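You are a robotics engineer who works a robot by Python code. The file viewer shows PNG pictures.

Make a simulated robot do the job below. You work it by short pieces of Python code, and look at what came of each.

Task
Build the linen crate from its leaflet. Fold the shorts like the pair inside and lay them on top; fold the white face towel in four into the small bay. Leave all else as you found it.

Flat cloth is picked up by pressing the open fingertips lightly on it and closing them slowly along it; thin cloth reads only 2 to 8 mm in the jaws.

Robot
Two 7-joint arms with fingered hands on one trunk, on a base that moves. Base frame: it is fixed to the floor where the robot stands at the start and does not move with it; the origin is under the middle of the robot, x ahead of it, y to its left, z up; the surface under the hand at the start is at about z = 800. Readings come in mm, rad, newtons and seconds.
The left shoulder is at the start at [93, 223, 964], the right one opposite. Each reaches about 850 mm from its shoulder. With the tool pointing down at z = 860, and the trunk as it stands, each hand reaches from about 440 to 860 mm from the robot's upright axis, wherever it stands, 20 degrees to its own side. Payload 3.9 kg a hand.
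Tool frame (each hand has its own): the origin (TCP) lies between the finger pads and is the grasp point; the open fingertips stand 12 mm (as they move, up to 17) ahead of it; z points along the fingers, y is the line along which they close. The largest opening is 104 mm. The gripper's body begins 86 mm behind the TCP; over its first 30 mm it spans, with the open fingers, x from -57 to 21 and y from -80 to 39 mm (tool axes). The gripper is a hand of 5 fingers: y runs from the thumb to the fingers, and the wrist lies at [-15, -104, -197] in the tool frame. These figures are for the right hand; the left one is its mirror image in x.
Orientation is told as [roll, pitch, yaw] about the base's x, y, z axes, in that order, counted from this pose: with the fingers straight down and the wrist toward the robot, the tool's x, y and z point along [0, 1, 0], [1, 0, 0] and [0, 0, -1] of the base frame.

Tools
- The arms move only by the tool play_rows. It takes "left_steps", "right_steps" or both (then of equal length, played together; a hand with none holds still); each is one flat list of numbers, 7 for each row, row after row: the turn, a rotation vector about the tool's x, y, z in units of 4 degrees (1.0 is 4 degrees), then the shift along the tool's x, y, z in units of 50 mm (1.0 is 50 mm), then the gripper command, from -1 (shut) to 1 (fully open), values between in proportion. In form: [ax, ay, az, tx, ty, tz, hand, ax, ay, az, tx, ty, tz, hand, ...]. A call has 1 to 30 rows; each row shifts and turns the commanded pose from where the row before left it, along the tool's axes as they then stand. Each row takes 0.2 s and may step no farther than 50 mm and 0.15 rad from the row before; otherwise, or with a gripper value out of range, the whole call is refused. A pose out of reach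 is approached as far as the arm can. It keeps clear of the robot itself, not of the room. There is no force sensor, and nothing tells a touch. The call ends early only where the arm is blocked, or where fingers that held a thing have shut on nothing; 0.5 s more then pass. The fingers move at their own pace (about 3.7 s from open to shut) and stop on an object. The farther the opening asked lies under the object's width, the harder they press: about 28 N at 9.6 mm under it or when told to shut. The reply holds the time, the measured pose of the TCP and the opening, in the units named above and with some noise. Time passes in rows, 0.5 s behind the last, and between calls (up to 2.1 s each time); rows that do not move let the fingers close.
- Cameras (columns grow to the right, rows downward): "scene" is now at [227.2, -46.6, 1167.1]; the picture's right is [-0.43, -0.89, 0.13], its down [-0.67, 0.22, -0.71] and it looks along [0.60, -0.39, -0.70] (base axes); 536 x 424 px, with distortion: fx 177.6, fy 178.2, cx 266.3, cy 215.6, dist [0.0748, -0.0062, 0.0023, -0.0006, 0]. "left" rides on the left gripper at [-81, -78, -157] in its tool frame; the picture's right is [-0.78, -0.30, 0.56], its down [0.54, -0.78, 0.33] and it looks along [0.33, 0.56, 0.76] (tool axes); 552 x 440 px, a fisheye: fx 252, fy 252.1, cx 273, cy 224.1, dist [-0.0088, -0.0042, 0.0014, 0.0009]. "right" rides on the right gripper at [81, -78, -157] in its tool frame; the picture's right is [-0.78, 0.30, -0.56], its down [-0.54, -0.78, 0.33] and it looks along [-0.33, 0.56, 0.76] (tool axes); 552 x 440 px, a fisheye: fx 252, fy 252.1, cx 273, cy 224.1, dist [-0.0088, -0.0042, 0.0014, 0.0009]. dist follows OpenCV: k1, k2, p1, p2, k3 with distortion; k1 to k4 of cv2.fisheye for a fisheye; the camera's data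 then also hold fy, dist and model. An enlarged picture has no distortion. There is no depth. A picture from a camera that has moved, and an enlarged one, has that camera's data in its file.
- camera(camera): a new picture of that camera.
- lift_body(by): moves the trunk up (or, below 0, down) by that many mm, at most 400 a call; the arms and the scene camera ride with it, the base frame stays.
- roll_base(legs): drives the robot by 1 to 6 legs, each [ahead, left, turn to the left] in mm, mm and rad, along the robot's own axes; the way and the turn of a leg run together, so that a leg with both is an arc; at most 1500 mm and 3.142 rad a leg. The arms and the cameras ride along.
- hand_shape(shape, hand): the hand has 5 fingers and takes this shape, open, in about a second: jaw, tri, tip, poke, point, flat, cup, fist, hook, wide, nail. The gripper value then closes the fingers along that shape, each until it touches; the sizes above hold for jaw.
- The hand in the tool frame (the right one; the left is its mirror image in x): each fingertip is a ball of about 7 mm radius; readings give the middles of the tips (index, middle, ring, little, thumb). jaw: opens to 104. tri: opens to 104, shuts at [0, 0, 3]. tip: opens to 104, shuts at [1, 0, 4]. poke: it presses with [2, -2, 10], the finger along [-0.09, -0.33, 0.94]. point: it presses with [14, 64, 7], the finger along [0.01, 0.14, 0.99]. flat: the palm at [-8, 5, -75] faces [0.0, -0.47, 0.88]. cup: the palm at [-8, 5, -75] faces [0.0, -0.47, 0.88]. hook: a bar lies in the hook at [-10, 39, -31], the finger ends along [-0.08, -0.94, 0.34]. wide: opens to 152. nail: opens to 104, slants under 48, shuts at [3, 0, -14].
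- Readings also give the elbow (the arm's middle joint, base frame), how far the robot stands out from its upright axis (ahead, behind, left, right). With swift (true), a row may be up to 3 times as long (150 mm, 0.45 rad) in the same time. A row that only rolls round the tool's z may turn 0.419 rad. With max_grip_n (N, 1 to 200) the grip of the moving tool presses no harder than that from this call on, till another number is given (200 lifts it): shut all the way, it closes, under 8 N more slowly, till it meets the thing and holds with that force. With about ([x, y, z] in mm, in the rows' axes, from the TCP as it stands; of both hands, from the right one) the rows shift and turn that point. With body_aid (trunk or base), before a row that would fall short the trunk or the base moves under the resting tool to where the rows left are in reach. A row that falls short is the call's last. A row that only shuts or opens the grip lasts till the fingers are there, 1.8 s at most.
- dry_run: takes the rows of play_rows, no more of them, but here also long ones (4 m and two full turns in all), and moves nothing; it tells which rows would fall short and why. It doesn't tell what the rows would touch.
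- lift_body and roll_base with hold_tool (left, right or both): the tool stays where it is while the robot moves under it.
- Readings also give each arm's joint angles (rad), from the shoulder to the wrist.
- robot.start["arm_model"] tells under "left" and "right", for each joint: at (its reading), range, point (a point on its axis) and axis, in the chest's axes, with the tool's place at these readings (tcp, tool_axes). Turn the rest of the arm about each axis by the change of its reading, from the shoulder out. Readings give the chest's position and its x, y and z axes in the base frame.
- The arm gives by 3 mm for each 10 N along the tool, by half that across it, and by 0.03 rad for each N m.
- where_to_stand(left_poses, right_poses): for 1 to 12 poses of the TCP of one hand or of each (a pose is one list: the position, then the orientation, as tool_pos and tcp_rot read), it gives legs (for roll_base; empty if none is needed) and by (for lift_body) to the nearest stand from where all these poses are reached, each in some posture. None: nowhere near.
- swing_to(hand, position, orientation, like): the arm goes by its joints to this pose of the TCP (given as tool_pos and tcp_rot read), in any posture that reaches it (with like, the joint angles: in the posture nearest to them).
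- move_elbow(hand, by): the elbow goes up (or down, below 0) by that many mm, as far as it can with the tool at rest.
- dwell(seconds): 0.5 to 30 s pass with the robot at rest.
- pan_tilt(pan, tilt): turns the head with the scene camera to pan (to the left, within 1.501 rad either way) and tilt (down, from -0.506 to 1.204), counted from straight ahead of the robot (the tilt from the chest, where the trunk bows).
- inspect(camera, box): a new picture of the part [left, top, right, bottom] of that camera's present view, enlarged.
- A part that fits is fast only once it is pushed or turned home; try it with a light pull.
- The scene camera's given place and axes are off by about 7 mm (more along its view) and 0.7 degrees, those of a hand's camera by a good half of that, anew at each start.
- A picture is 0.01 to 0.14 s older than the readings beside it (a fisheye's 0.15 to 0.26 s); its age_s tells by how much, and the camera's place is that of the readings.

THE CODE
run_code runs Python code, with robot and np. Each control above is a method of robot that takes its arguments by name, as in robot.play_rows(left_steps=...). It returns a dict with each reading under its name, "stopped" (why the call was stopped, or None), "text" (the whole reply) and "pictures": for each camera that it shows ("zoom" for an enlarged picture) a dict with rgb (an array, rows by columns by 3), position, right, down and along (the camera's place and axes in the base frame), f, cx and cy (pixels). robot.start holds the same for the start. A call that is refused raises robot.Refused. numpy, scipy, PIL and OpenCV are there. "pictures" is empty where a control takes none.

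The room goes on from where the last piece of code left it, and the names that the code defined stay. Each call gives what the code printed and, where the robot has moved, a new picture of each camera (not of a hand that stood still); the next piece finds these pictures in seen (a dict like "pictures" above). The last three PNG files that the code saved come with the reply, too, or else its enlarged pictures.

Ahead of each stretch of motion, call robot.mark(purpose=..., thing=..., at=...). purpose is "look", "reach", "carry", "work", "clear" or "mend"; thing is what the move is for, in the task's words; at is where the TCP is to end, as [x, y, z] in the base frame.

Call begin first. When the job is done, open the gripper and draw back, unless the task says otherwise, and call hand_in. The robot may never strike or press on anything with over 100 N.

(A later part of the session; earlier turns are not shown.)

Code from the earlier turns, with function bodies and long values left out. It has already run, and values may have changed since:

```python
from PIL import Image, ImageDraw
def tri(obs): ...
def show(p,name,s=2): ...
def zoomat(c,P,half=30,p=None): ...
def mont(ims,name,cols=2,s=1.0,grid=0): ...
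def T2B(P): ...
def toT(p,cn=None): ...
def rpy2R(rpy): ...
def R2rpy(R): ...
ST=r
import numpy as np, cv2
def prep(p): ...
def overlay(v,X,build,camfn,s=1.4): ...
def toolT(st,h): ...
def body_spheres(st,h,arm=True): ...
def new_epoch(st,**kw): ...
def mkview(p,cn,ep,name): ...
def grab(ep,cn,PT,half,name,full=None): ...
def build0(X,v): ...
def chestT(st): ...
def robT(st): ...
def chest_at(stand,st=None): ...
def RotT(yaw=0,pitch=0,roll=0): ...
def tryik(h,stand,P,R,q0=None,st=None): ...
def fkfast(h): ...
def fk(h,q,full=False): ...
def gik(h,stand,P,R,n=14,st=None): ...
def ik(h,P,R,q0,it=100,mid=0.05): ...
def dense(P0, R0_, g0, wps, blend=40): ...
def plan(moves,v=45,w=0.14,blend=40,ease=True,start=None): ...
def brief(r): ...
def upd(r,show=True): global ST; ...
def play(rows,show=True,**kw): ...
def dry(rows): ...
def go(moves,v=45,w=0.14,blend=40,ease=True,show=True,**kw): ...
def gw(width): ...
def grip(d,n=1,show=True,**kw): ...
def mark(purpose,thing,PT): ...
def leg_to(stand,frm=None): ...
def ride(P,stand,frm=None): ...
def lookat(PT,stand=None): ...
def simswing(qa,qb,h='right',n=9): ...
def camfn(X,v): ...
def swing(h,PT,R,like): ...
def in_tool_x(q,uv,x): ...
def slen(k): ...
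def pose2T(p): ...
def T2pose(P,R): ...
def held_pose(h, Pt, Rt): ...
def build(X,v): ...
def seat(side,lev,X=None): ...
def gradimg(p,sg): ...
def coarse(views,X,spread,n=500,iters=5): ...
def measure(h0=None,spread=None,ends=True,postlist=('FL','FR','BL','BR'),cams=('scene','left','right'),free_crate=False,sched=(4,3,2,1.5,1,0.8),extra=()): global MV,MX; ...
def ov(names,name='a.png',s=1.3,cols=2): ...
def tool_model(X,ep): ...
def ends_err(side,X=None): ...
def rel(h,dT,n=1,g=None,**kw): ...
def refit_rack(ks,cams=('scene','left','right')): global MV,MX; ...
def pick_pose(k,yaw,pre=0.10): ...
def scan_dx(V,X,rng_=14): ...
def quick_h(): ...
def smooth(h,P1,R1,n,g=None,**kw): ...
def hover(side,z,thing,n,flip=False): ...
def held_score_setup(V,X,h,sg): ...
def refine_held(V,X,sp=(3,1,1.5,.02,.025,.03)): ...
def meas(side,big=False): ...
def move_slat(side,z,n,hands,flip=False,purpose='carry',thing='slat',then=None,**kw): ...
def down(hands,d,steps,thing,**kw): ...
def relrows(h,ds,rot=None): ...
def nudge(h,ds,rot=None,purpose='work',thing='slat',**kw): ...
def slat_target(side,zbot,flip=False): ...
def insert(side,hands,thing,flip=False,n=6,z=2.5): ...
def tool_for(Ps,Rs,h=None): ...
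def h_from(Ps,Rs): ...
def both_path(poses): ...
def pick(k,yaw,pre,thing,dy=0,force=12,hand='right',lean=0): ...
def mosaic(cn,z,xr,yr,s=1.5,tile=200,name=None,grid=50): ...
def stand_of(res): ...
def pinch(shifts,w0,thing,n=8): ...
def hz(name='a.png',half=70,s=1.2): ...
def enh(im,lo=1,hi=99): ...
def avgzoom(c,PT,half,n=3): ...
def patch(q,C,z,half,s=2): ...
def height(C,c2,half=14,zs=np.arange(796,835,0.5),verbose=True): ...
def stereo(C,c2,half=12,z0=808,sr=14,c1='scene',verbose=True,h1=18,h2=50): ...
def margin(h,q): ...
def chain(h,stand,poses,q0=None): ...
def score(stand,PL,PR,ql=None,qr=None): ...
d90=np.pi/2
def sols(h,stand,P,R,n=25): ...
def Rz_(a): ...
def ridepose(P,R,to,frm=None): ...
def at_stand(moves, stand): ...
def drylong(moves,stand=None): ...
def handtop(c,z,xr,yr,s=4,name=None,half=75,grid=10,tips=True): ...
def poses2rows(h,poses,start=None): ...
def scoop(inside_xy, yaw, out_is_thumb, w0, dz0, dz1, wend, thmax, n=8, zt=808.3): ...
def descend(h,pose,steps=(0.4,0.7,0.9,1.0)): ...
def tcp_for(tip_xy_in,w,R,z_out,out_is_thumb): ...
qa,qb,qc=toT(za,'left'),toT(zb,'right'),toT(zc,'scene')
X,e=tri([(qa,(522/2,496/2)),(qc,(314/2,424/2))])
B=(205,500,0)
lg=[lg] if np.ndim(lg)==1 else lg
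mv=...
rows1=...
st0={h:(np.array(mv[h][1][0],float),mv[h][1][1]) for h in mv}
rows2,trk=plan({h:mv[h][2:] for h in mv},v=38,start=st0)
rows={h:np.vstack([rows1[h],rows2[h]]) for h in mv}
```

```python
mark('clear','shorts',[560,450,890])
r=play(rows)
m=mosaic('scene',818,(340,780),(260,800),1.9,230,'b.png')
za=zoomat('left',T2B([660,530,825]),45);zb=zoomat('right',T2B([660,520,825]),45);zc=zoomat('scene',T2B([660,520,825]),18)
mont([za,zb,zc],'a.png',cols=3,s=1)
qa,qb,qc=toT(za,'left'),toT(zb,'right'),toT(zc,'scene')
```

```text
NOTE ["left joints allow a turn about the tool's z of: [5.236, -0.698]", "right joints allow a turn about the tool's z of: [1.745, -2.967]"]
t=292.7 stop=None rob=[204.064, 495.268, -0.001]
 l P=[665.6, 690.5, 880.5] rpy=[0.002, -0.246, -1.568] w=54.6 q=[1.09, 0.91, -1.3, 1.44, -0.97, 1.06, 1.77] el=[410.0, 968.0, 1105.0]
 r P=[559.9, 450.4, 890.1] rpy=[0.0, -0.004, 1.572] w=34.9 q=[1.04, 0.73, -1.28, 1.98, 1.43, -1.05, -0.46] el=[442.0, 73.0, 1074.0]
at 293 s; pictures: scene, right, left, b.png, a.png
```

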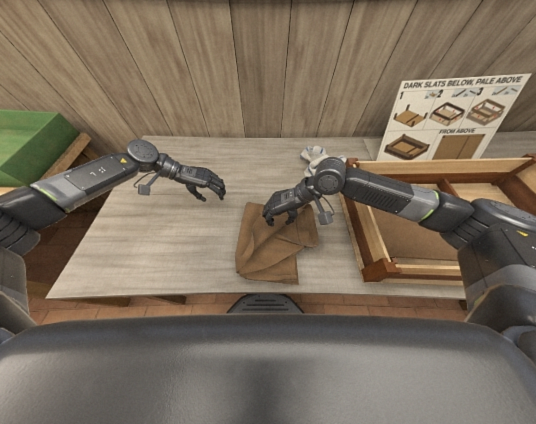

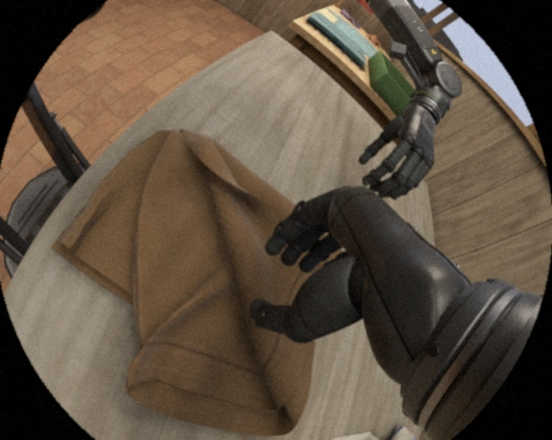

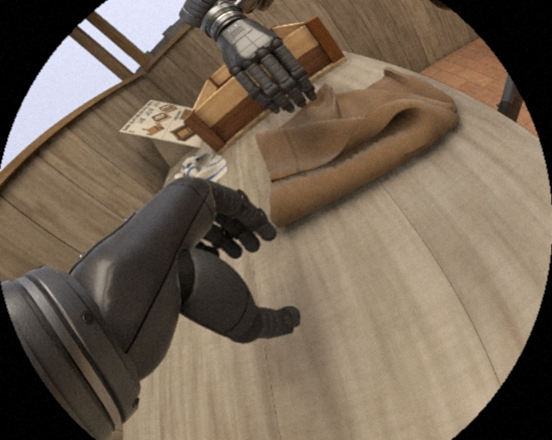

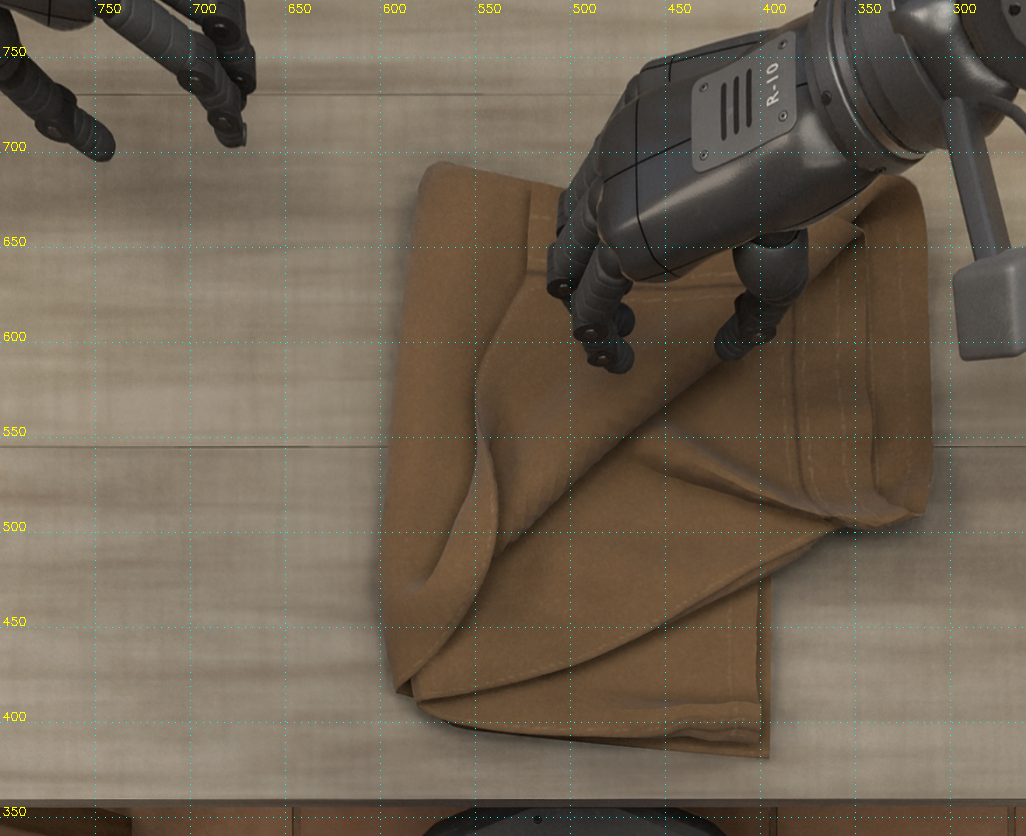

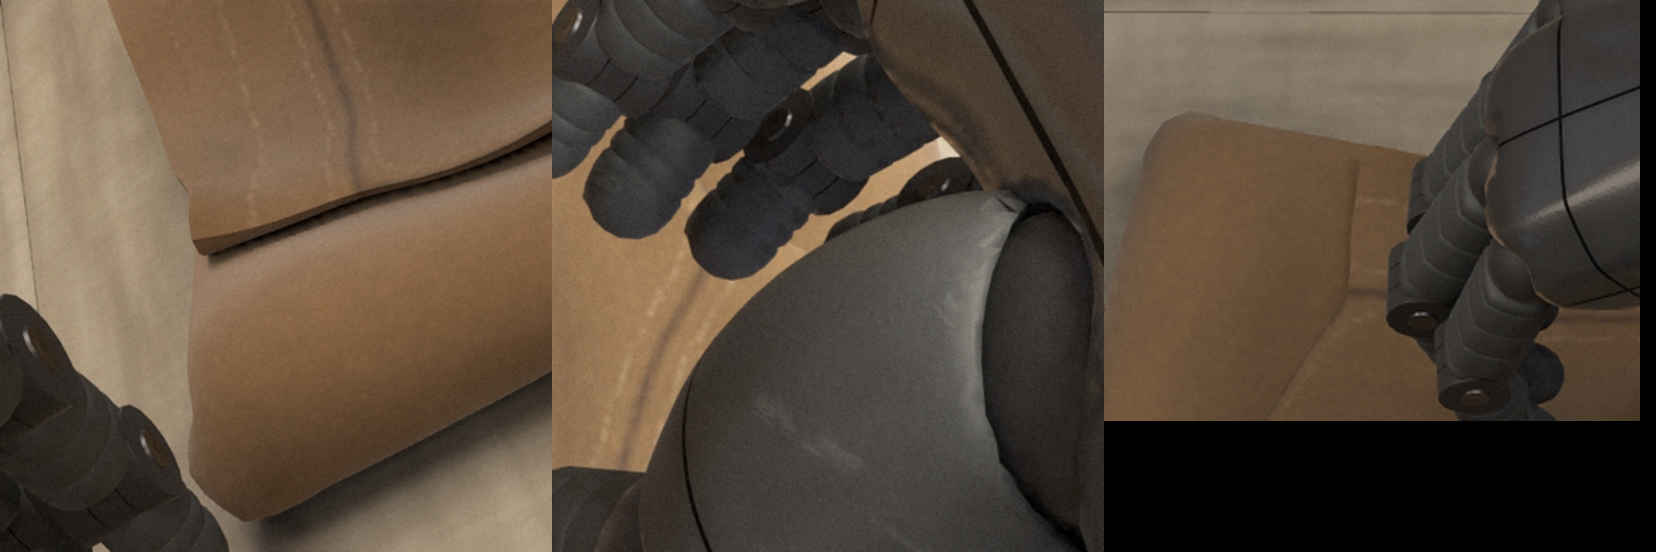

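```python
print(tri([(qa,(196,241)),(qc,(254,160))]));print(tri([(qa,(357,190)),(qc,(246,290))]))
for C in [(640,550),(670,550),(560,580),(640,525)]:
    stereo(C,'left',z0=832,half=10,sr=20)
for C in [(560,370),(520,460),(450,440),(620,335)]:
    stereo(C,'right',z0=820,half=10,sr=14)
mont([zoomat('left',T2B([560,560,825]),110)],'a.png',cols=1,s=2)
```

```text
(array([664.86, 519.84, 841.46]), [1.7061207540689511, 1.7061207540688477])
(array([630.38, 521.73, 828.9 ]), [0.16902655891805157, 0.1690265589179961])
(640, 550) left 0.4 [ -3. -14.] [634.4 549.2 840.9] [0.1 0.1]
(670, 550) left 0.59 [ 5.  19.5] [681.3 551.4 817.2] [0.9 0.9]
(560, 580) left 0.6 [ -2. -10.] [558.  578.8 838.1] [1.1 1.1]
(640, 525) left 0.33 [-2.  2.] [639.1 525.2 831.5] [1. 1.]
(560, 370) right 0.85 [ 1.5 -2. ] [565.7 367.6 808.4] [0.1 0.1]
(520, 460) right 0.66 [ 2.  -3.5] [523.7 459.5 811.4] [0. 0.]
(450, 440) right 0.92 [ 5.  -7.5] [454.2 437.6 803.3] [1.2 1.2]
(620, 335) right 0.76 [ 0.5 -3. ] [637.8 326.9 791.3] [0.7 0.7]
at 293 s; pictures: a.png
```

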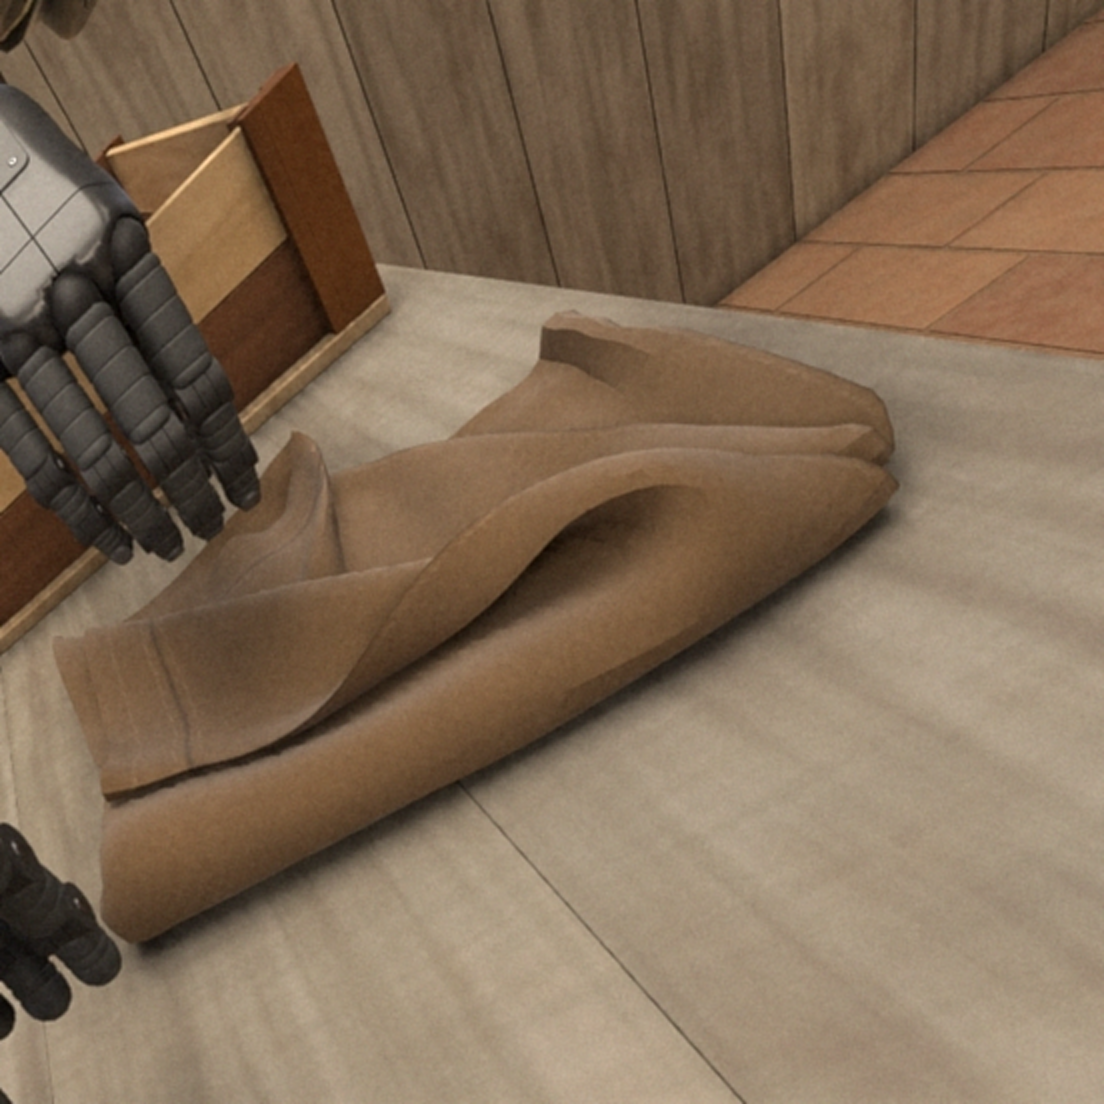

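```python
mark('mend','shorts',[640,512,858])
r=go({'right':[([635,510,875],RotT(d90,0.05),gw(38)),([640,512,856],RotT(d90,0.05),gw(38))]},v=22,blend=15)
za=zoomat('left',T2B([650,525,835]),45);zb=zoomat('right',T2B([650,515,835]),55);zc=zoomat('scene',T2B([650,520,835]),18)
mont([za,zb,zc],'a.png',cols=3,s=1)
qa,qb,qc=toT(za,'left'),toT(zb,'right'),toT(zc,'scene')
print(r['right_fingertips'])
```

```text
NOTE ["right joints allow a turn about the tool's z of: [2.094, -2.443]"]
t=294.7 stop=None rob=[203.971, 495.233, -0.001]
 l P=[665.7, 690.6, 880.3] rpy=[0.002, -0.246, -1.568] w=54.6 q=[1.09, 0.91, -1.3, 1.44, -0.97, 1.06, 1.77] el=[410.0, 968.0, 1105.0]
 r P=[640.6, 511.9, 855.3] rpy=[-0.003, 0.061, 1.565] w=36.5 q=[1.09, 0.41, -1.31, 1.55, 1.41, -1.08, -0.57] el=[492.0, 161.0, 1061.0]
[[6.6, 25.6, 3.8], [-11.1, 26.4, 4.2], [-26.9, 26.5, 0.0], [-42.4, 27.2, -12.1], [0.3, -27.7, 2.6]]
at 295 s; pictures: scene, right, a.png
```

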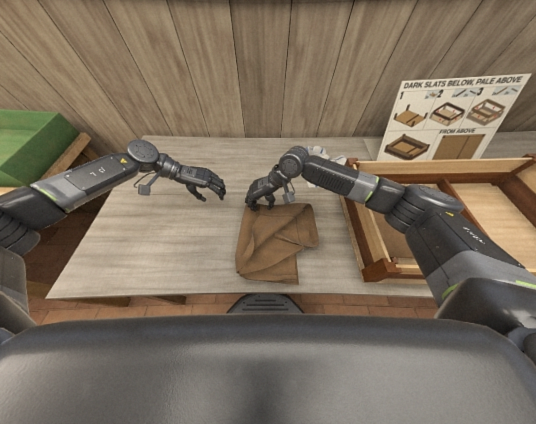

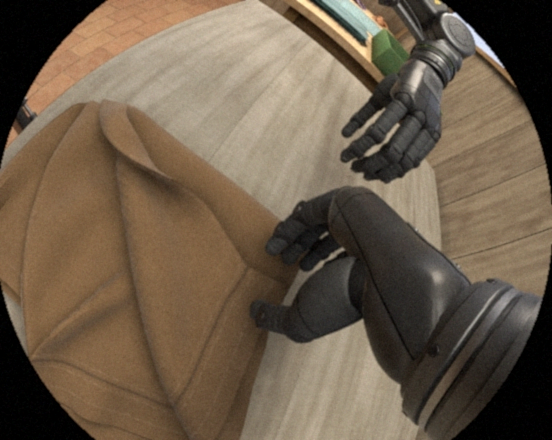

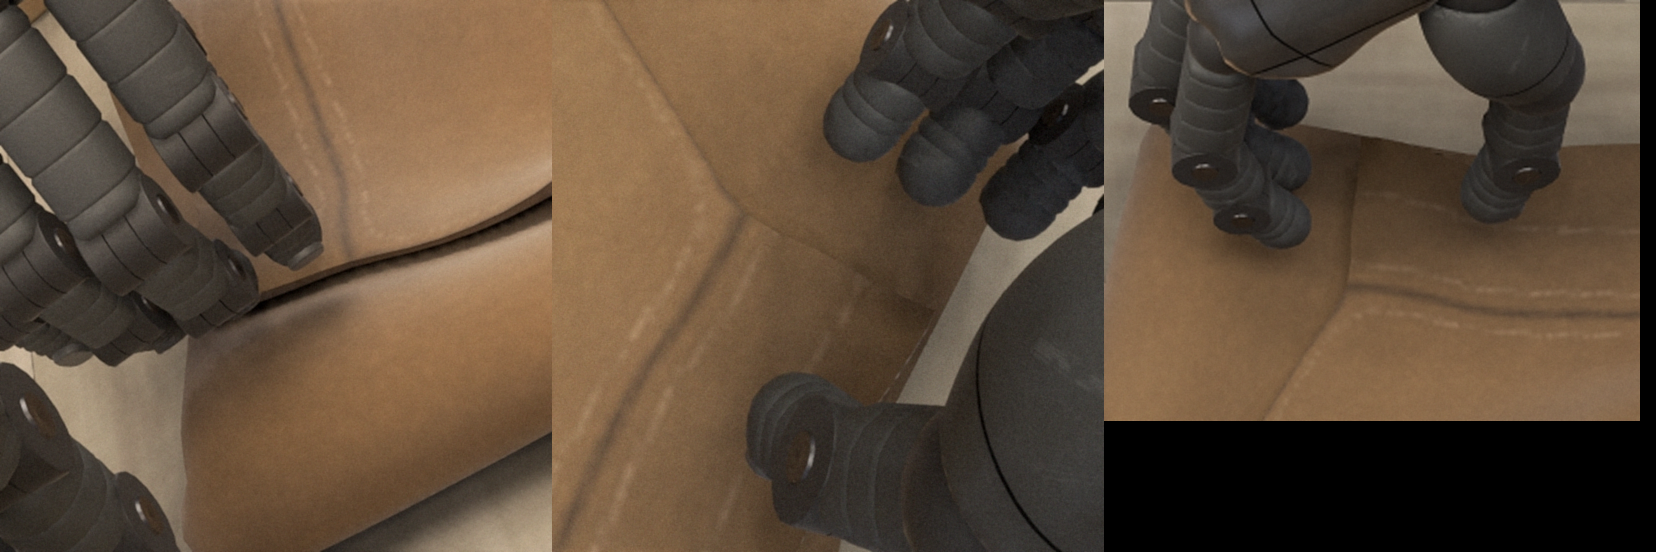

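```python
print('seam end',tri([(qa,(351,256)),(qb,(748-552,215))]),tri([(qa,(351,256)),(qc,(1350-1104,288))]))
print('corner',tri([(qb,(933-552,312)),(qc,(1362-1104,140))]))
for C in [(640,490),(615,500),(600,470)]:
    stereo(C,'left',z0=828,half=10,sr=14,c1='right',h1=45)
for C in [(610,545),(590,560)]:
    stereo(C,'left',z0=835,half=8,sr=14,c1='right',h1=45)
Image.fromarray(np.zeros((8,8,3),np.uint8)).save('a.png')
```

```text
seam end (array([630.61, 520.83, 829.04]), [1.0369157329611902, 1.036915732961067]) (array([629.37, 521.92, 829.25]), [0.13854654232997973, 0.13854654233001046])
corner (array([670.47, 519.55, 836.94]), [0.48837867527464907, 0.4883786752747318])
(640, 490) left 0.62 [-12.5   6. ] [633.8 490.3 827.2] [6.1 6.1]
(615, 500) left 0.58 [-2.  -9.5] [612.8 498.6 833. ] [0.6 0.6]
(600, 470) left 0.34 [  4.  -12.5] [601.1 469.2 833.7] [2.4 2.4]
(610, 545) left 0.41 [-14.  12.] [603.6 547.5 830.4] [7.5 7.5]
(590, 560) left 0.48 [-11.   0.] [584.4 559.7 835.8] [5.4 5.4]
at 295 s; pictures: a.png
```

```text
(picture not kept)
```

```python
ps=[(tcp_for((640,485),36,RotT(d90,0.05),841,False),RotT(d90,0.05),gw(36)),(tcp_for((640,484),36,RotT(d90,0.06),835,False),RotT(d90,0.06),gw(36))]
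for i,(w,z,th) in enumerate([(31,832,0.1),(26,830,0.15),(21,829.5,0.18),(16,829.5,0.22),(11,829.5,0.26),(6,830,0.3),(0,830,0.3),(0,830,0.3)]):
    R=RotT(d90,th);ps.append((tcp_for((640,484),max(w,6),R,z,False),R,gw(w) if w>0 else -1))
mark('mend','shorts',ps[-1][0])
r=play({'right':poses2rows('right',ps)},False);print(r['right_width'],r['right_fingertips'],toolT(r,'right')[0].round(1))
mark('mend','shorts',[625,480,880])
r=go({'right':[([628,483,878],RotT(d90-0.1,0.2),-1)]},v=14)
za=zoomat('left',T2B([630,500,850]),70);zb=zoomat('right',T2B([630,490,860]),70);zc=zoomat('scene',T2B([630,500,850]),28)
mont([za,zb,zc],'a.png',cols=3,s=1)
```

```text
NOTE ["right joints allow a turn about the tool's z of: [3.142, -1.571]"]
0.0 [[4.7, 2.7, 4.1], [-11.3, 0.5, 4.0], [-27.2, -0.9, 0.0], [-42.3, 2.2, -12.1], [-1.3, -5.2, 3.9]] [639.1 495.5 836.8]
NOTE ["right joints allow a turn about the tool's z of: [3.142, -2.618]"]
t=299.7 stop=None rob=[204.064, 495.268, -0.001]
 l P=[665.7, 690.8, 880.1] rpy=[-0.0, -0.246, -1.568] w=54.6 q=[1.09, 0.91, -1.3, 1.44, -0.97, 1.06, 1.77] el=[410.0, 968.0, 1105.0]
 r P=[628.3, 483.0, 878.4] rpy=[0.0, 0.206, 1.472] w=0.0 q=[1.17, 0.46, -1.36, 1.66, 1.34, -1.21, -0.34] el=[497.0, 149.0, 1085.0]
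at 300 s; pictures: scene, right, a.png
```

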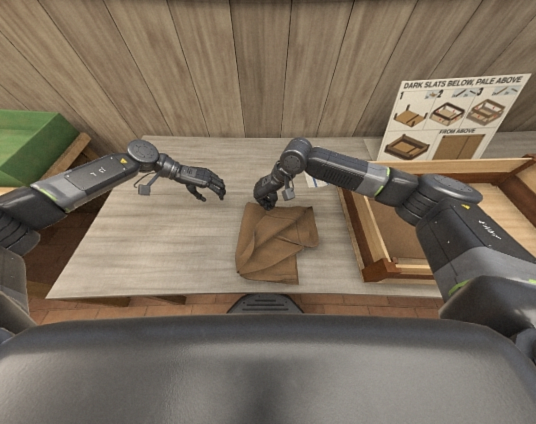

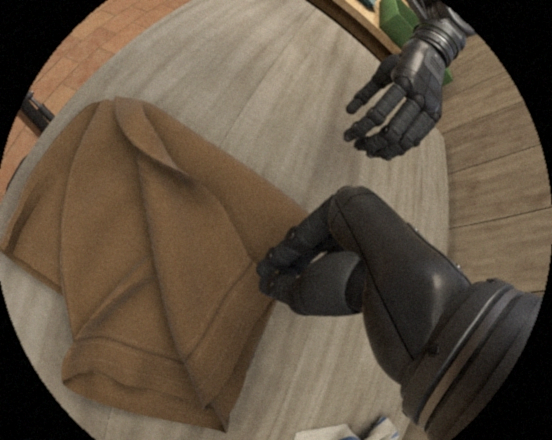

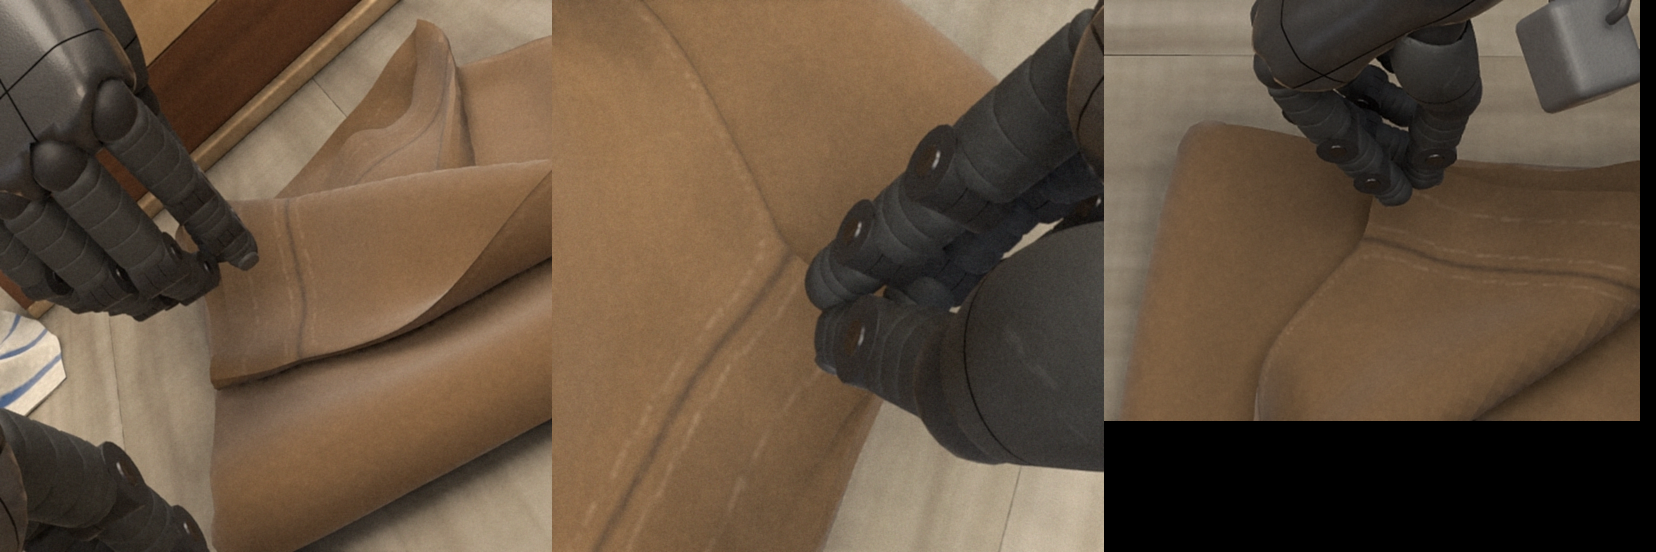

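```python
za=zoomat('left',T2B([560,540,840]),85);zb=zoomat('right',T2B([560,530,840]),110);zc=zoomat('scene',T2B([560,520,840]),45)
show(za,'a.png',1.6);show(zb,'b.png',1.6);show(zc,'c.png',1.8)
qa,qb,qc=toT(za,'left'),toT(zb,'right'),toT(zc,'scene')
```

```text
at 300 s; pictures: a.png, b.png, c.png
```

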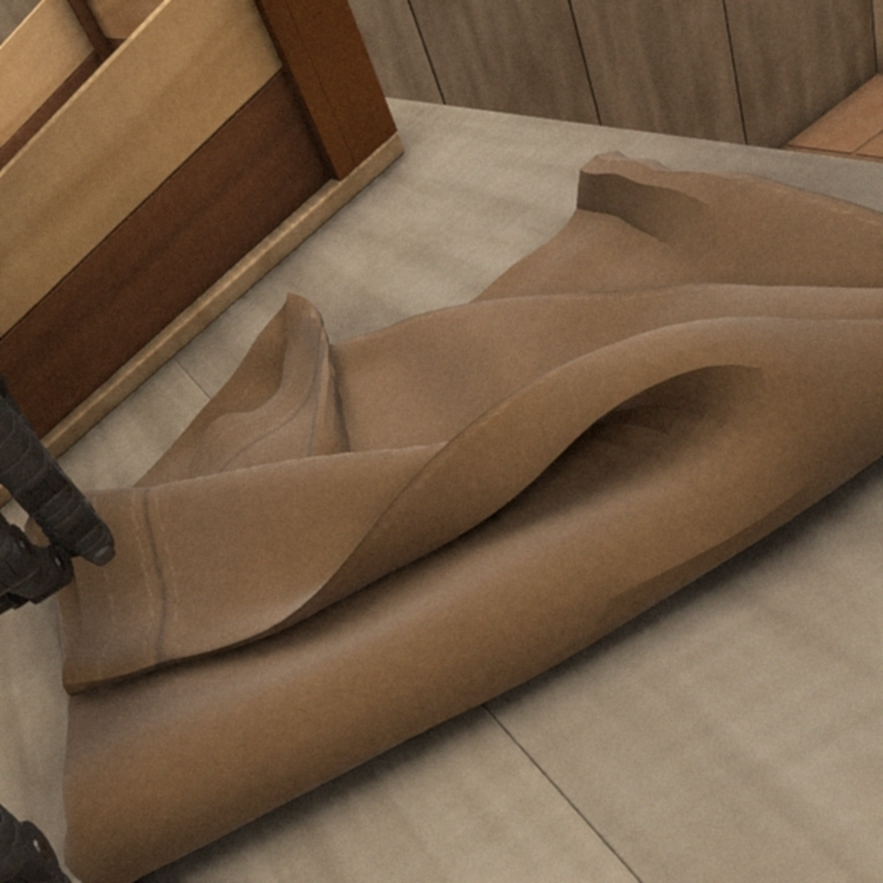

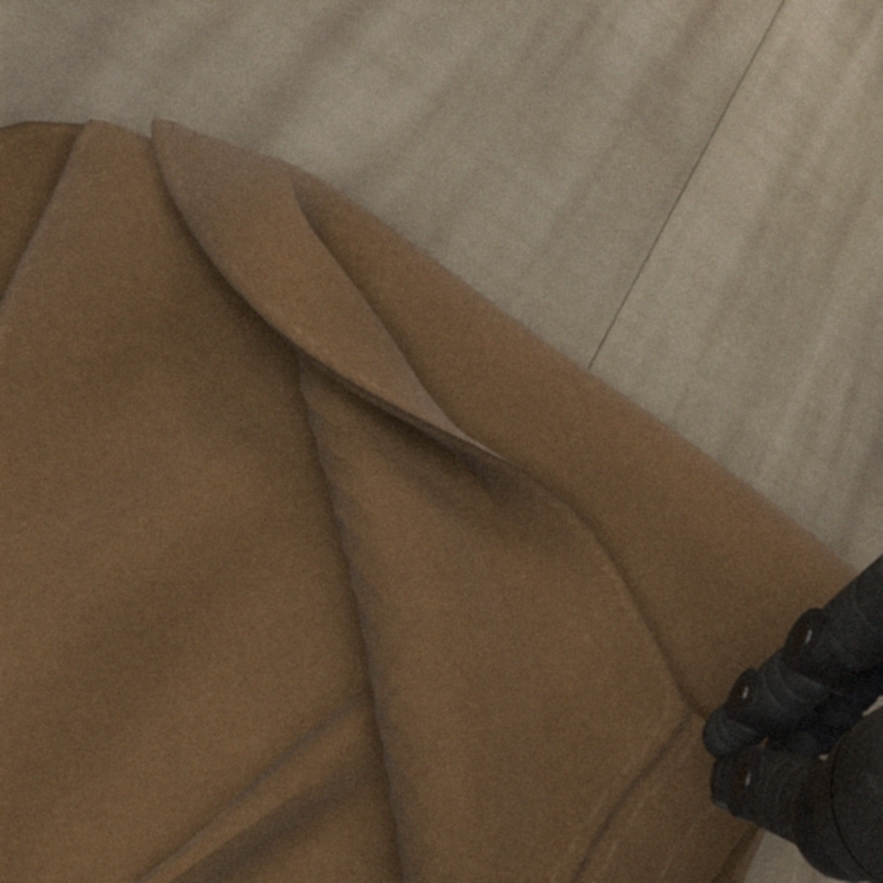

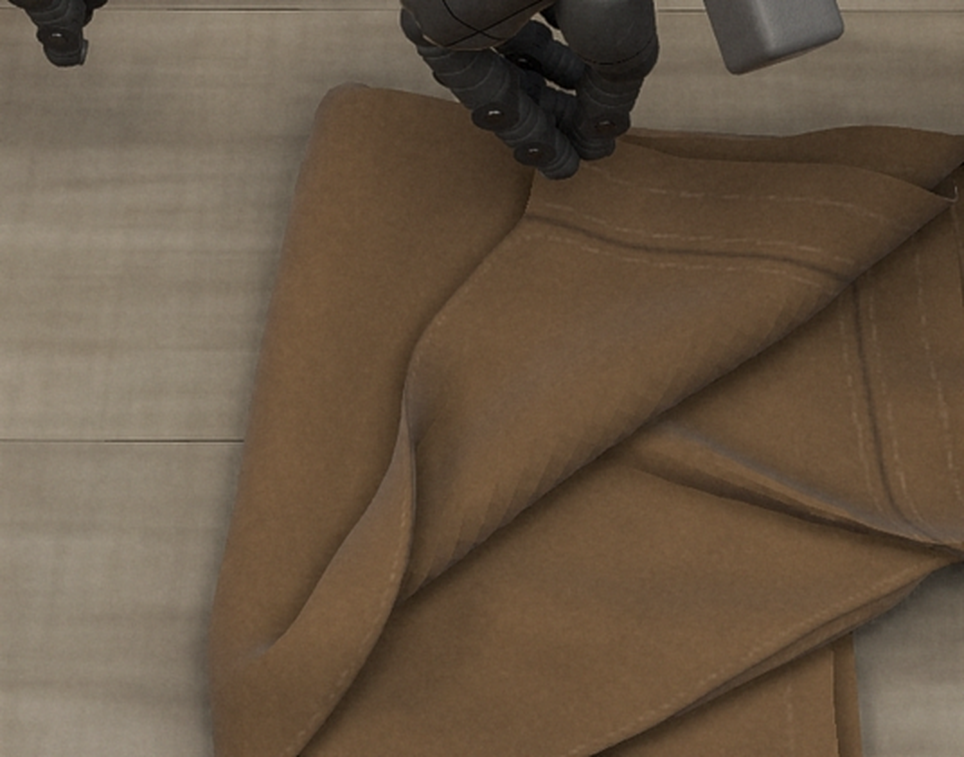

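```python
def dens(pl,n=400):
    pl=np.array(pl,float);s=np.r_[0,np.cumsum(np.linalg.norm(np.diff(pl,axis=0),axis=1))];t=np.linspace(0,s[-1],n);return np.stack([np.interp(t,s,pl[:,k]) for k in range(2)],1)
def curvetri(q1,pts,q2,pl):
    c=dens(pl);out=[]
    for p in pts:
        best=min(((tri([(q1,p),(q2,u)])) for u in c),key=lambda x:x[1][0]);out.append(best[0]);print(best[0].round(0),round(best[1][0],1))
    return out
Lpl=np.array([(66,688),(160,660),(230,645),(275,625),(320,590),(370,530),(420,470),(470,425),(530,382),(600,348),(680,322),(760,318),(880,318)])/1.6
Spts=np.array([(528,212),(470,278),(425,335),(410,375),(409,420),(414,470),(411,530),(398,595),(360,665)])/1.8
Rpl=np.array([(705,717),(680,688),(630,595),(590,530),(550,492),(500,458),(440,430),(370,392),(300,348),(220,270),(165,185),(153,130)])/1.6
curvetri(qc,Spts,qa,Lpl);print();curvetri(qc,Spts,qb,Rpl)
Lb=np.array([(275,632),(350,592),(450,540),(520,490),(580,435),(640,392),(700,366)])/1.6
print();_=curvetri(qc,np.array([(398,440),(385,480),(350,540),(310,600)])/1.8,qa,Lb)
```

```text
[632. 500. 827.] 0.0
[604. 520. 826.] 0.1
[578. 535. 832.] 0.0
[559. 539. 839.] 0.0
[540. 538. 845.] 0.0
[521. 536. 848.] 0.0
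[500. 536. 849.] 0.1
[479. 539. 847.] 0.1
[458. 550. 844.] 0.1

[621. 500. 844.] 0.0
[604. 520. 826.] 0.0
[579. 535. 830.] 0.0
[560. 539. 838.] 0.0
[540. 538. 845.] 0.1
[521. 536. 848.] 0.0
[501. 536. 848.] 0.0
[464. 536. 888.] 0.0
[456. 549. 852.] 0.0

[542. 543. 826.] 0.1
[527. 547. 827.] 0.1
[502. 556. 836.] 0.0
[479. 567. 845.] 0.0
at 300 s; pictures: none, as the robot has not moved
```

```python
Rr=RotT(d90,0.25);W=32
def fing(x,y,z,w=W,R=Rr): return np.array([x,y,z],float)-R@np.array([0,(w+15)/2,3.8])
mv={'right':[(fing(560,545,885),Rr,gw(W)),(fing(520,560,858),Rr,gw(W)),(fing(520,558,835),Rr,gw(W))]}
rows1,_=plan(mv,v=24,blend=15)
mv2={'right':[(fing(522,534,833),Rr,gw(W)),(fing(551,516,832),Rr,gw(W)),(fing(577,501,831.5),Rr,gw(W)),(fing(605,484,831.5),Rr,gw(W)),(fing(634,478,831.5),Rr,gw(W))]}
rows2,_=plan(mv2,v=13,blend=8,start={'right':(fing(520,558,835),Rr)})
rows={'right':np.vstack([rows1['right'],rows2['right']])};rows['right'][:,6]=gw(W);print(len(rows['right']))
mark('mend','shorts',fing(634,478,831.5))
r=play(rows)
za=zoomat('left',T2B([610,490,840]),70);zb=zoomat('right',T2B([620,470,840]),80);zc=zoomat('scene',T2B([610,480,840]),34)
mont([za,zb,zc],'a.png',cols=3,s=1)
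```

```text
23
NOTE ["right joints allow a turn about the tool's z of: [1.92, -2.443]"]
t=304.7 stop=None rob=[203.971, 495.233, -0.001]
 l P=[665.6, 690.5, 880.2] rpy=[-0.0, -0.246, -1.568] w=54.6 q=[1.09, 0.91, -1.3, 1.44, -0.97, 1.06, 1.77] el=[410.0, 968.0, 1104.0]
 r P=[634.0, 455.8, 840.8] rpy=[-0.003, 0.246, 1.565] w=32.5 q=[1.16, 0.48, -1.42, 1.6, 1.38, -1.17, -0.51] el=[493.0, 141.0, 1081.0]
at 305 s; pictures: scene, right, a.png
```

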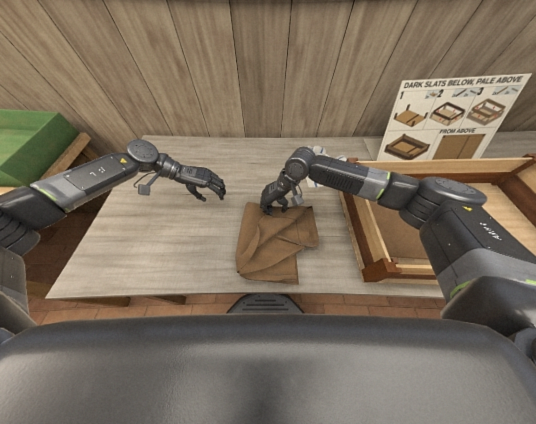

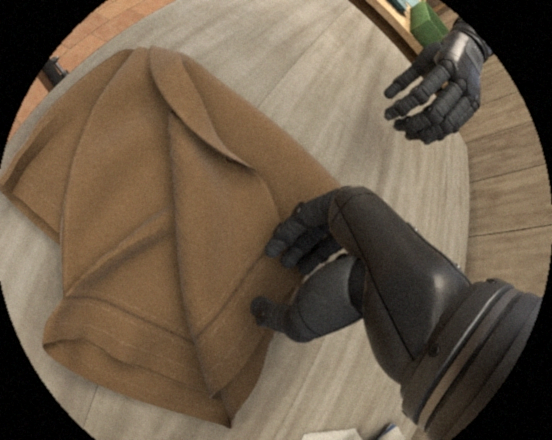

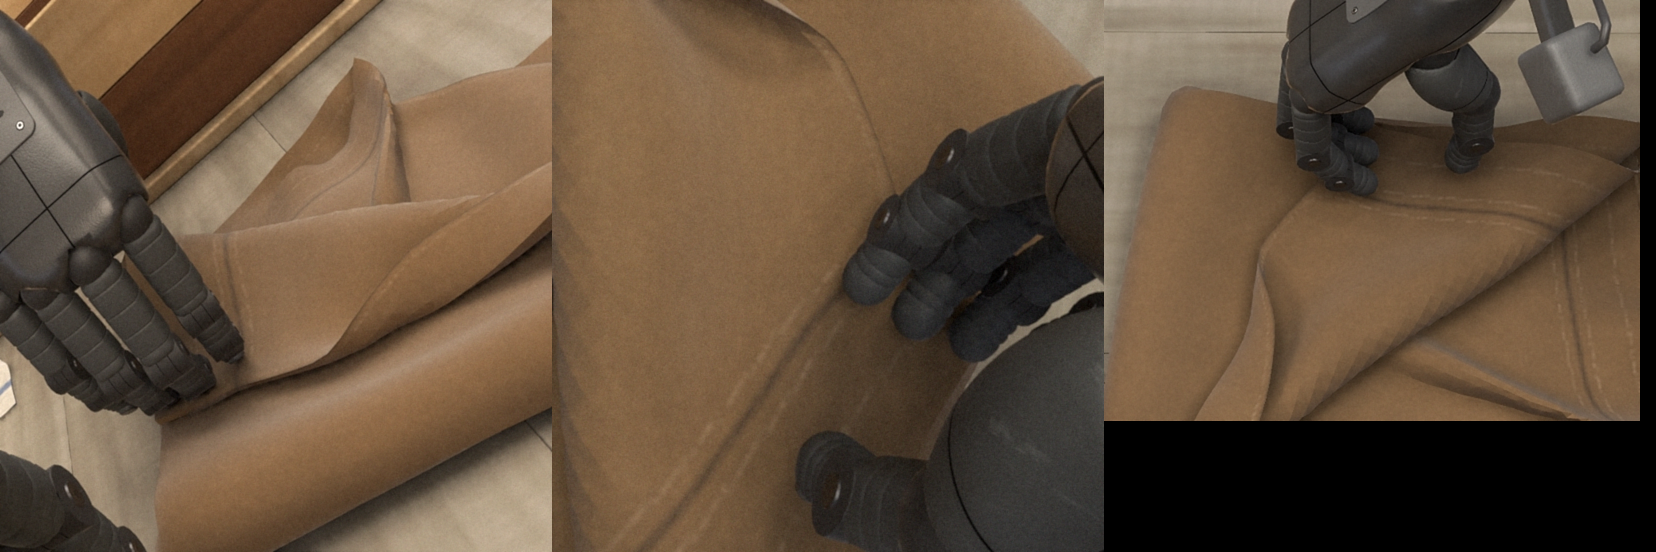

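```python
R0=RotT(d90,0)
ps=[([638,458,838],RotT(d90,0.15),gw(38)),([641,460,835],RotT(d90,0.05),gw(44)),([642,461,832],R0,gw(48)),([642,461,829],R0,gw(48)),([642,461,829],R0,gw(48))]
for i in range(1,11): ps.append(([642,461,829],R0,gw(48*(1-i/10)) if i<10 else -1))
ps.append(ps[-1])
mark('mend','shorts',ps[-1][0])
r=play({'right':poses2rows('right',ps)},False);print(r['right_width'],r['right_fingertips'],toolT(r,'right')[0].round(1))
za=zoomat('left',T2B([630,480,840]),60);zb=zoomat('right',T2B([630,465,835]),70);zc=zoomat('scene',T2B([620,470,840]),30)
mont([za,zb,zc],'a.png',cols=3,s=1)
```

```text
Traceback (most recent call last):
  File "code128", line 7, in <module>
    r=play({'right':poses2rows('right',ps)},False);print(r['right_width'],r['right_fingertips'],toolT(r,'right')[0].round(1))
Refused: row 3 steps farther than a row can; nothing moved
at 305 s; pictures: scene
```

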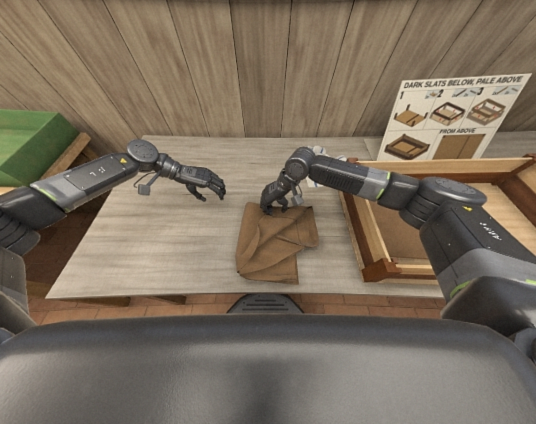

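```python
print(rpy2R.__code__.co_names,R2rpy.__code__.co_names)
R0=np.array([[0,1,0],[1,0,0],[0,0,-1]],float)
print(RotT(0,0).round(3),R2rpy(toolT(ST,'right')[1]).round(3),toolT(ST,'right')[0])
import types
used=set()
def names(code):
    s=set(code.co_names)
    for c in code.co_consts:
        if isinstance(c,types.CodeType): s|=names(c)
    return s
for k,f in list(globals().items()):
    if isinstance(f,types.FunctionType) and f.__globals__ is globals():
        for n in names(f.__code__):
            if n in globals() and not isinstance(globals()[n],(types.FunctionType,types.ModuleType)): used.add(n)
print(sorted(used))
```

```text
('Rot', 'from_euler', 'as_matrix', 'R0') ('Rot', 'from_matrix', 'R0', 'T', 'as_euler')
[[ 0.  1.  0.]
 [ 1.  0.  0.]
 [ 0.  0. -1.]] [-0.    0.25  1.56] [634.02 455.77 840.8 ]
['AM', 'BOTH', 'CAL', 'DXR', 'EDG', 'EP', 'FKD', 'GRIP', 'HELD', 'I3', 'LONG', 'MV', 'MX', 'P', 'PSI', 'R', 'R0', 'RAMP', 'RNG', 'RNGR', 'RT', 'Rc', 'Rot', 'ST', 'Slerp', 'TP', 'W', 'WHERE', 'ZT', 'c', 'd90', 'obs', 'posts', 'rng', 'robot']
at 305 s; pictures: none, as the robot has not moved
```

```python
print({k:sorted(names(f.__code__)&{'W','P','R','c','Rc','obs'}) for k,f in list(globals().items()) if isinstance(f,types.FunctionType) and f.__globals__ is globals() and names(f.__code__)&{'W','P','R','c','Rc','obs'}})
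Rv=RotT(d90,0)
ps=[([638,458,838],RotT(d90,0.15),gw(38)),([641,460,835],RotT(d90,0.05),gw(44)),([642,461,832],Rv,gw(48)),([642,461,829],Rv,gw(48)),([642,461,829],Rv,gw(48))]
for i in range(1,11): ps.append(([642,461,829],Rv,gw(48*(1-i/10)) if i<10 else -1))
ps.append(ps[-1])
mark('mend','shorts',ps[-1][0])
r=play({'right':poses2rows('right',ps)},False);print(r['right_width'],r['right_fingertips'],toolT(r,'right')[0].round(1))
za=zoomat('left',T2B([630,480,840]),60);zb=zoomat('right',T2B([630,465,835]),70);zc=zoomat('scene',T2B([620,470,840]),30)
mont([za,zb,zc],'a.png',cols=3,s=1)
```

```text
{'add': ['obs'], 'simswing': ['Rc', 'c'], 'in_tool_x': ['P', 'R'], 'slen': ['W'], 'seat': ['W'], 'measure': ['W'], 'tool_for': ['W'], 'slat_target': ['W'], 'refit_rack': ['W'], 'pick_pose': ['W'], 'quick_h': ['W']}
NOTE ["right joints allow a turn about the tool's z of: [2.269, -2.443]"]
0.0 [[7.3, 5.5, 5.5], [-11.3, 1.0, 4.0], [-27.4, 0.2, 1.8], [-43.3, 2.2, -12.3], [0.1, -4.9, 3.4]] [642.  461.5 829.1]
at 310 s; pictures: scene, right, a.png
```

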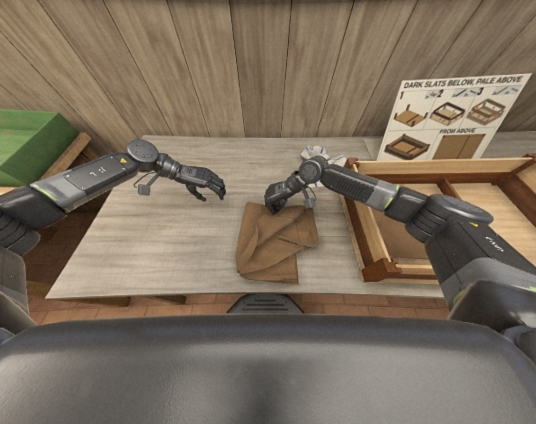

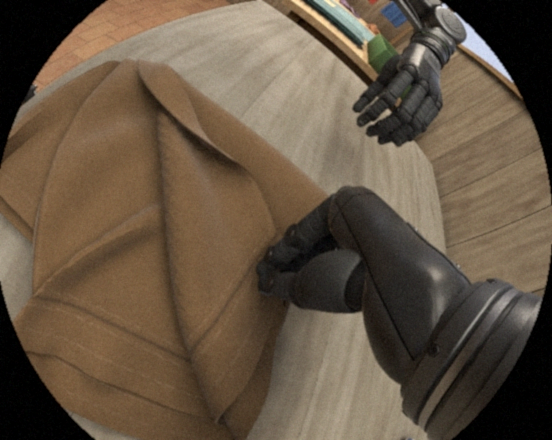

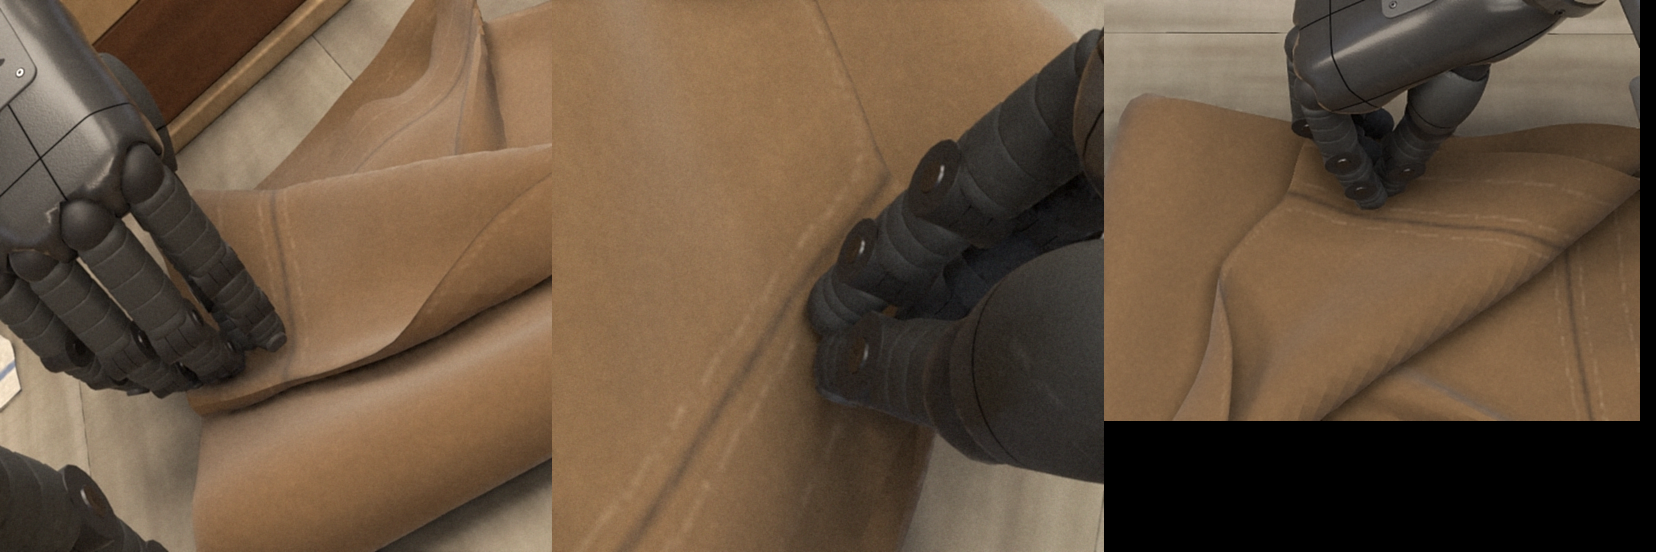

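```python
ps=[([642,461,833],Rv,gw(6))]+[([642,461,833],Rv,gw(6*i)) for i in range(2,10)]+[([642,461,830],Rv,gw(54)),([642,461,826],Rv,gw(54)),([642,461,823],Rv,gw(54))]
mark('mend','shorts',[642,461,820])
r=play({'right':poses2rows('right',ps)},False);zc_=823
print(zc_,toolT(r,'right')[0].round(1),r['right_width'],r['right_fingertips'])
while toolT(r,'right')[0][2]-zc_<1.3 and zc_>813:
    zc_-=2;r=rel('right',[0,0,-2],show=False);print(zc_,toolT(r,'right')[0].round(1),r['right_fingertips'])
za=zoomat('left',T2B([630,480,830]),60);zb=zoomat('right',T2B([630,465,825]),70);zc=zoomat('scene',T2B([620,470,830]),30)
mont([za,zb,zc],'a.png',cols=3,s=1)
```

```text
NOTE ["right joints allow a turn about the tool's z of: [2.269, -2.443]"]
823 [642.3 460.7 824.7] 53.3 [[6.0, 33.2, 4.4], [-10.9, 34.1, 4.6], [-28.1, 35.4, 1.4], [-41.7, 35.6, -12.0], [-0.9, -34.6, 2.1]]
at 315 s; pictures: scene, right, a.png
```

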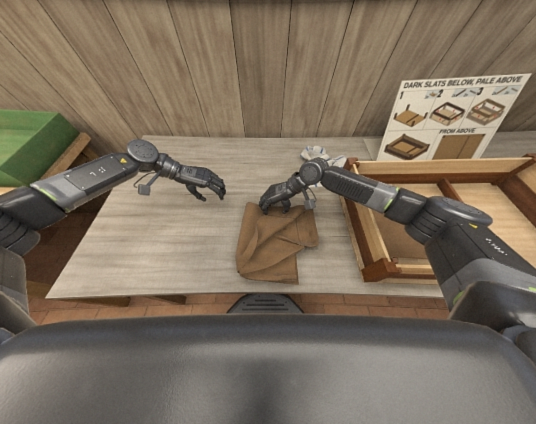

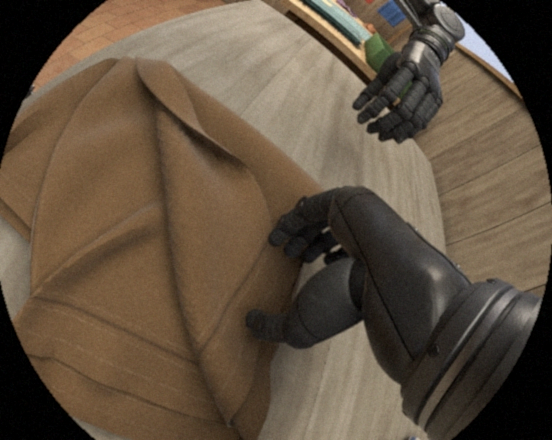

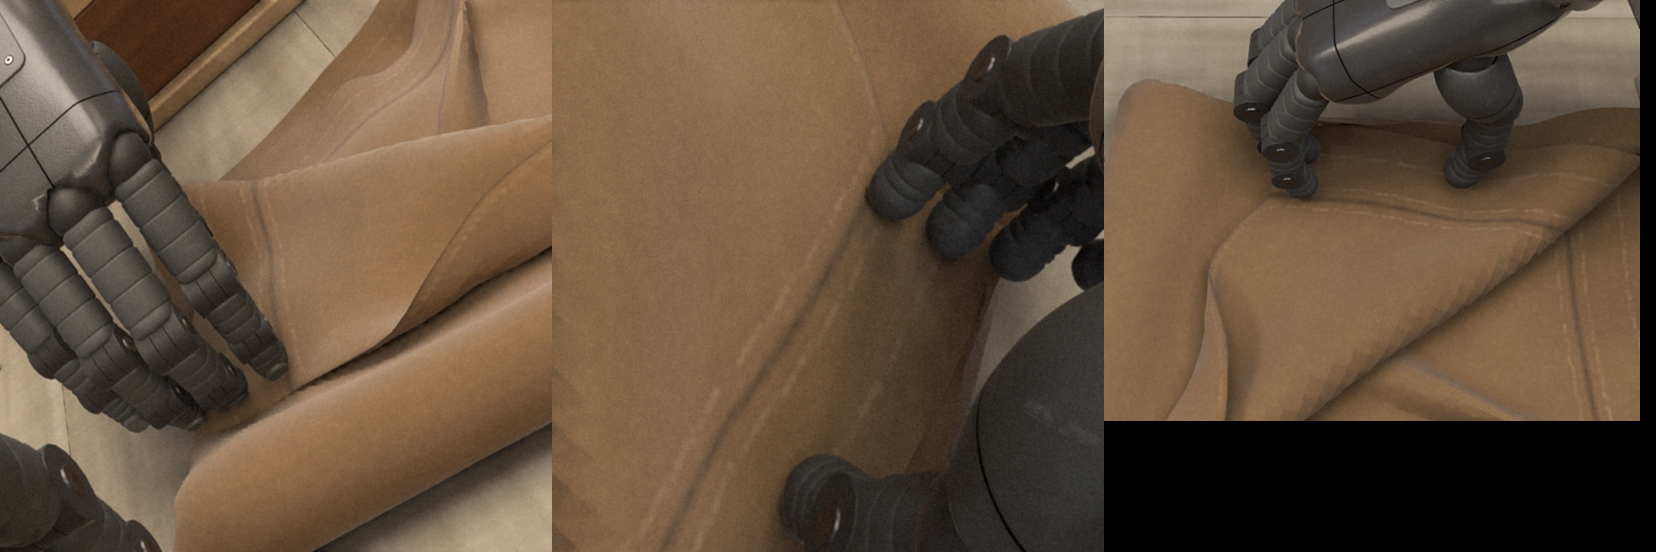

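```python
def cmdrows(h,seq):
    # rows relative to the commanded pose: (rotvec in tool, shift in T, grip)
    P,R=toolT(ST,h);return np.array([np.r_[np.array(rv)/np.radians(4),R.T@np.array(d,float)/50,g] for rv,d,g in seq])
rv=cv2.Rodrigues(RotT(d90,0).T@RotT(d90,-0.035))[0].ravel()
seq=[(rv,[0,0,-1],gw(54))]+[([0,0,0],[0,0,0],gw(54*(1-i/12)) if i<12 else -1) for i in range(1,13)]+[([0,0,0],[0,0,0],-1)]
r=play({'right':cmdrows('right',seq)},False);print(r['right_width'],r['right_fingertips'],toolT(r,'right')[0].round(1))
za=zoomat('left',T2B([630,480,830]),60);zb=zoomat('right',T2B([630,465,825]),70);zc=zoomat('scene',T2B([620,470,830]),30)
mont([za,zb,zc],'a.png',cols=3,s=1)
```

```text
NOTE ["right joints allow a turn about the tool's z of: [3.316, -2.443]"]
10.5 [[7.2, 13.9, 4.6], [-10.8, 14.3, 4.5], [-26.7, 10.3, 0.8], [-42.4, 10.1, -12.0], [1.6, -1.7, -0.7]] [642.9 460.6 823. ]
at 319 s; pictures: scene, right, a.png
```

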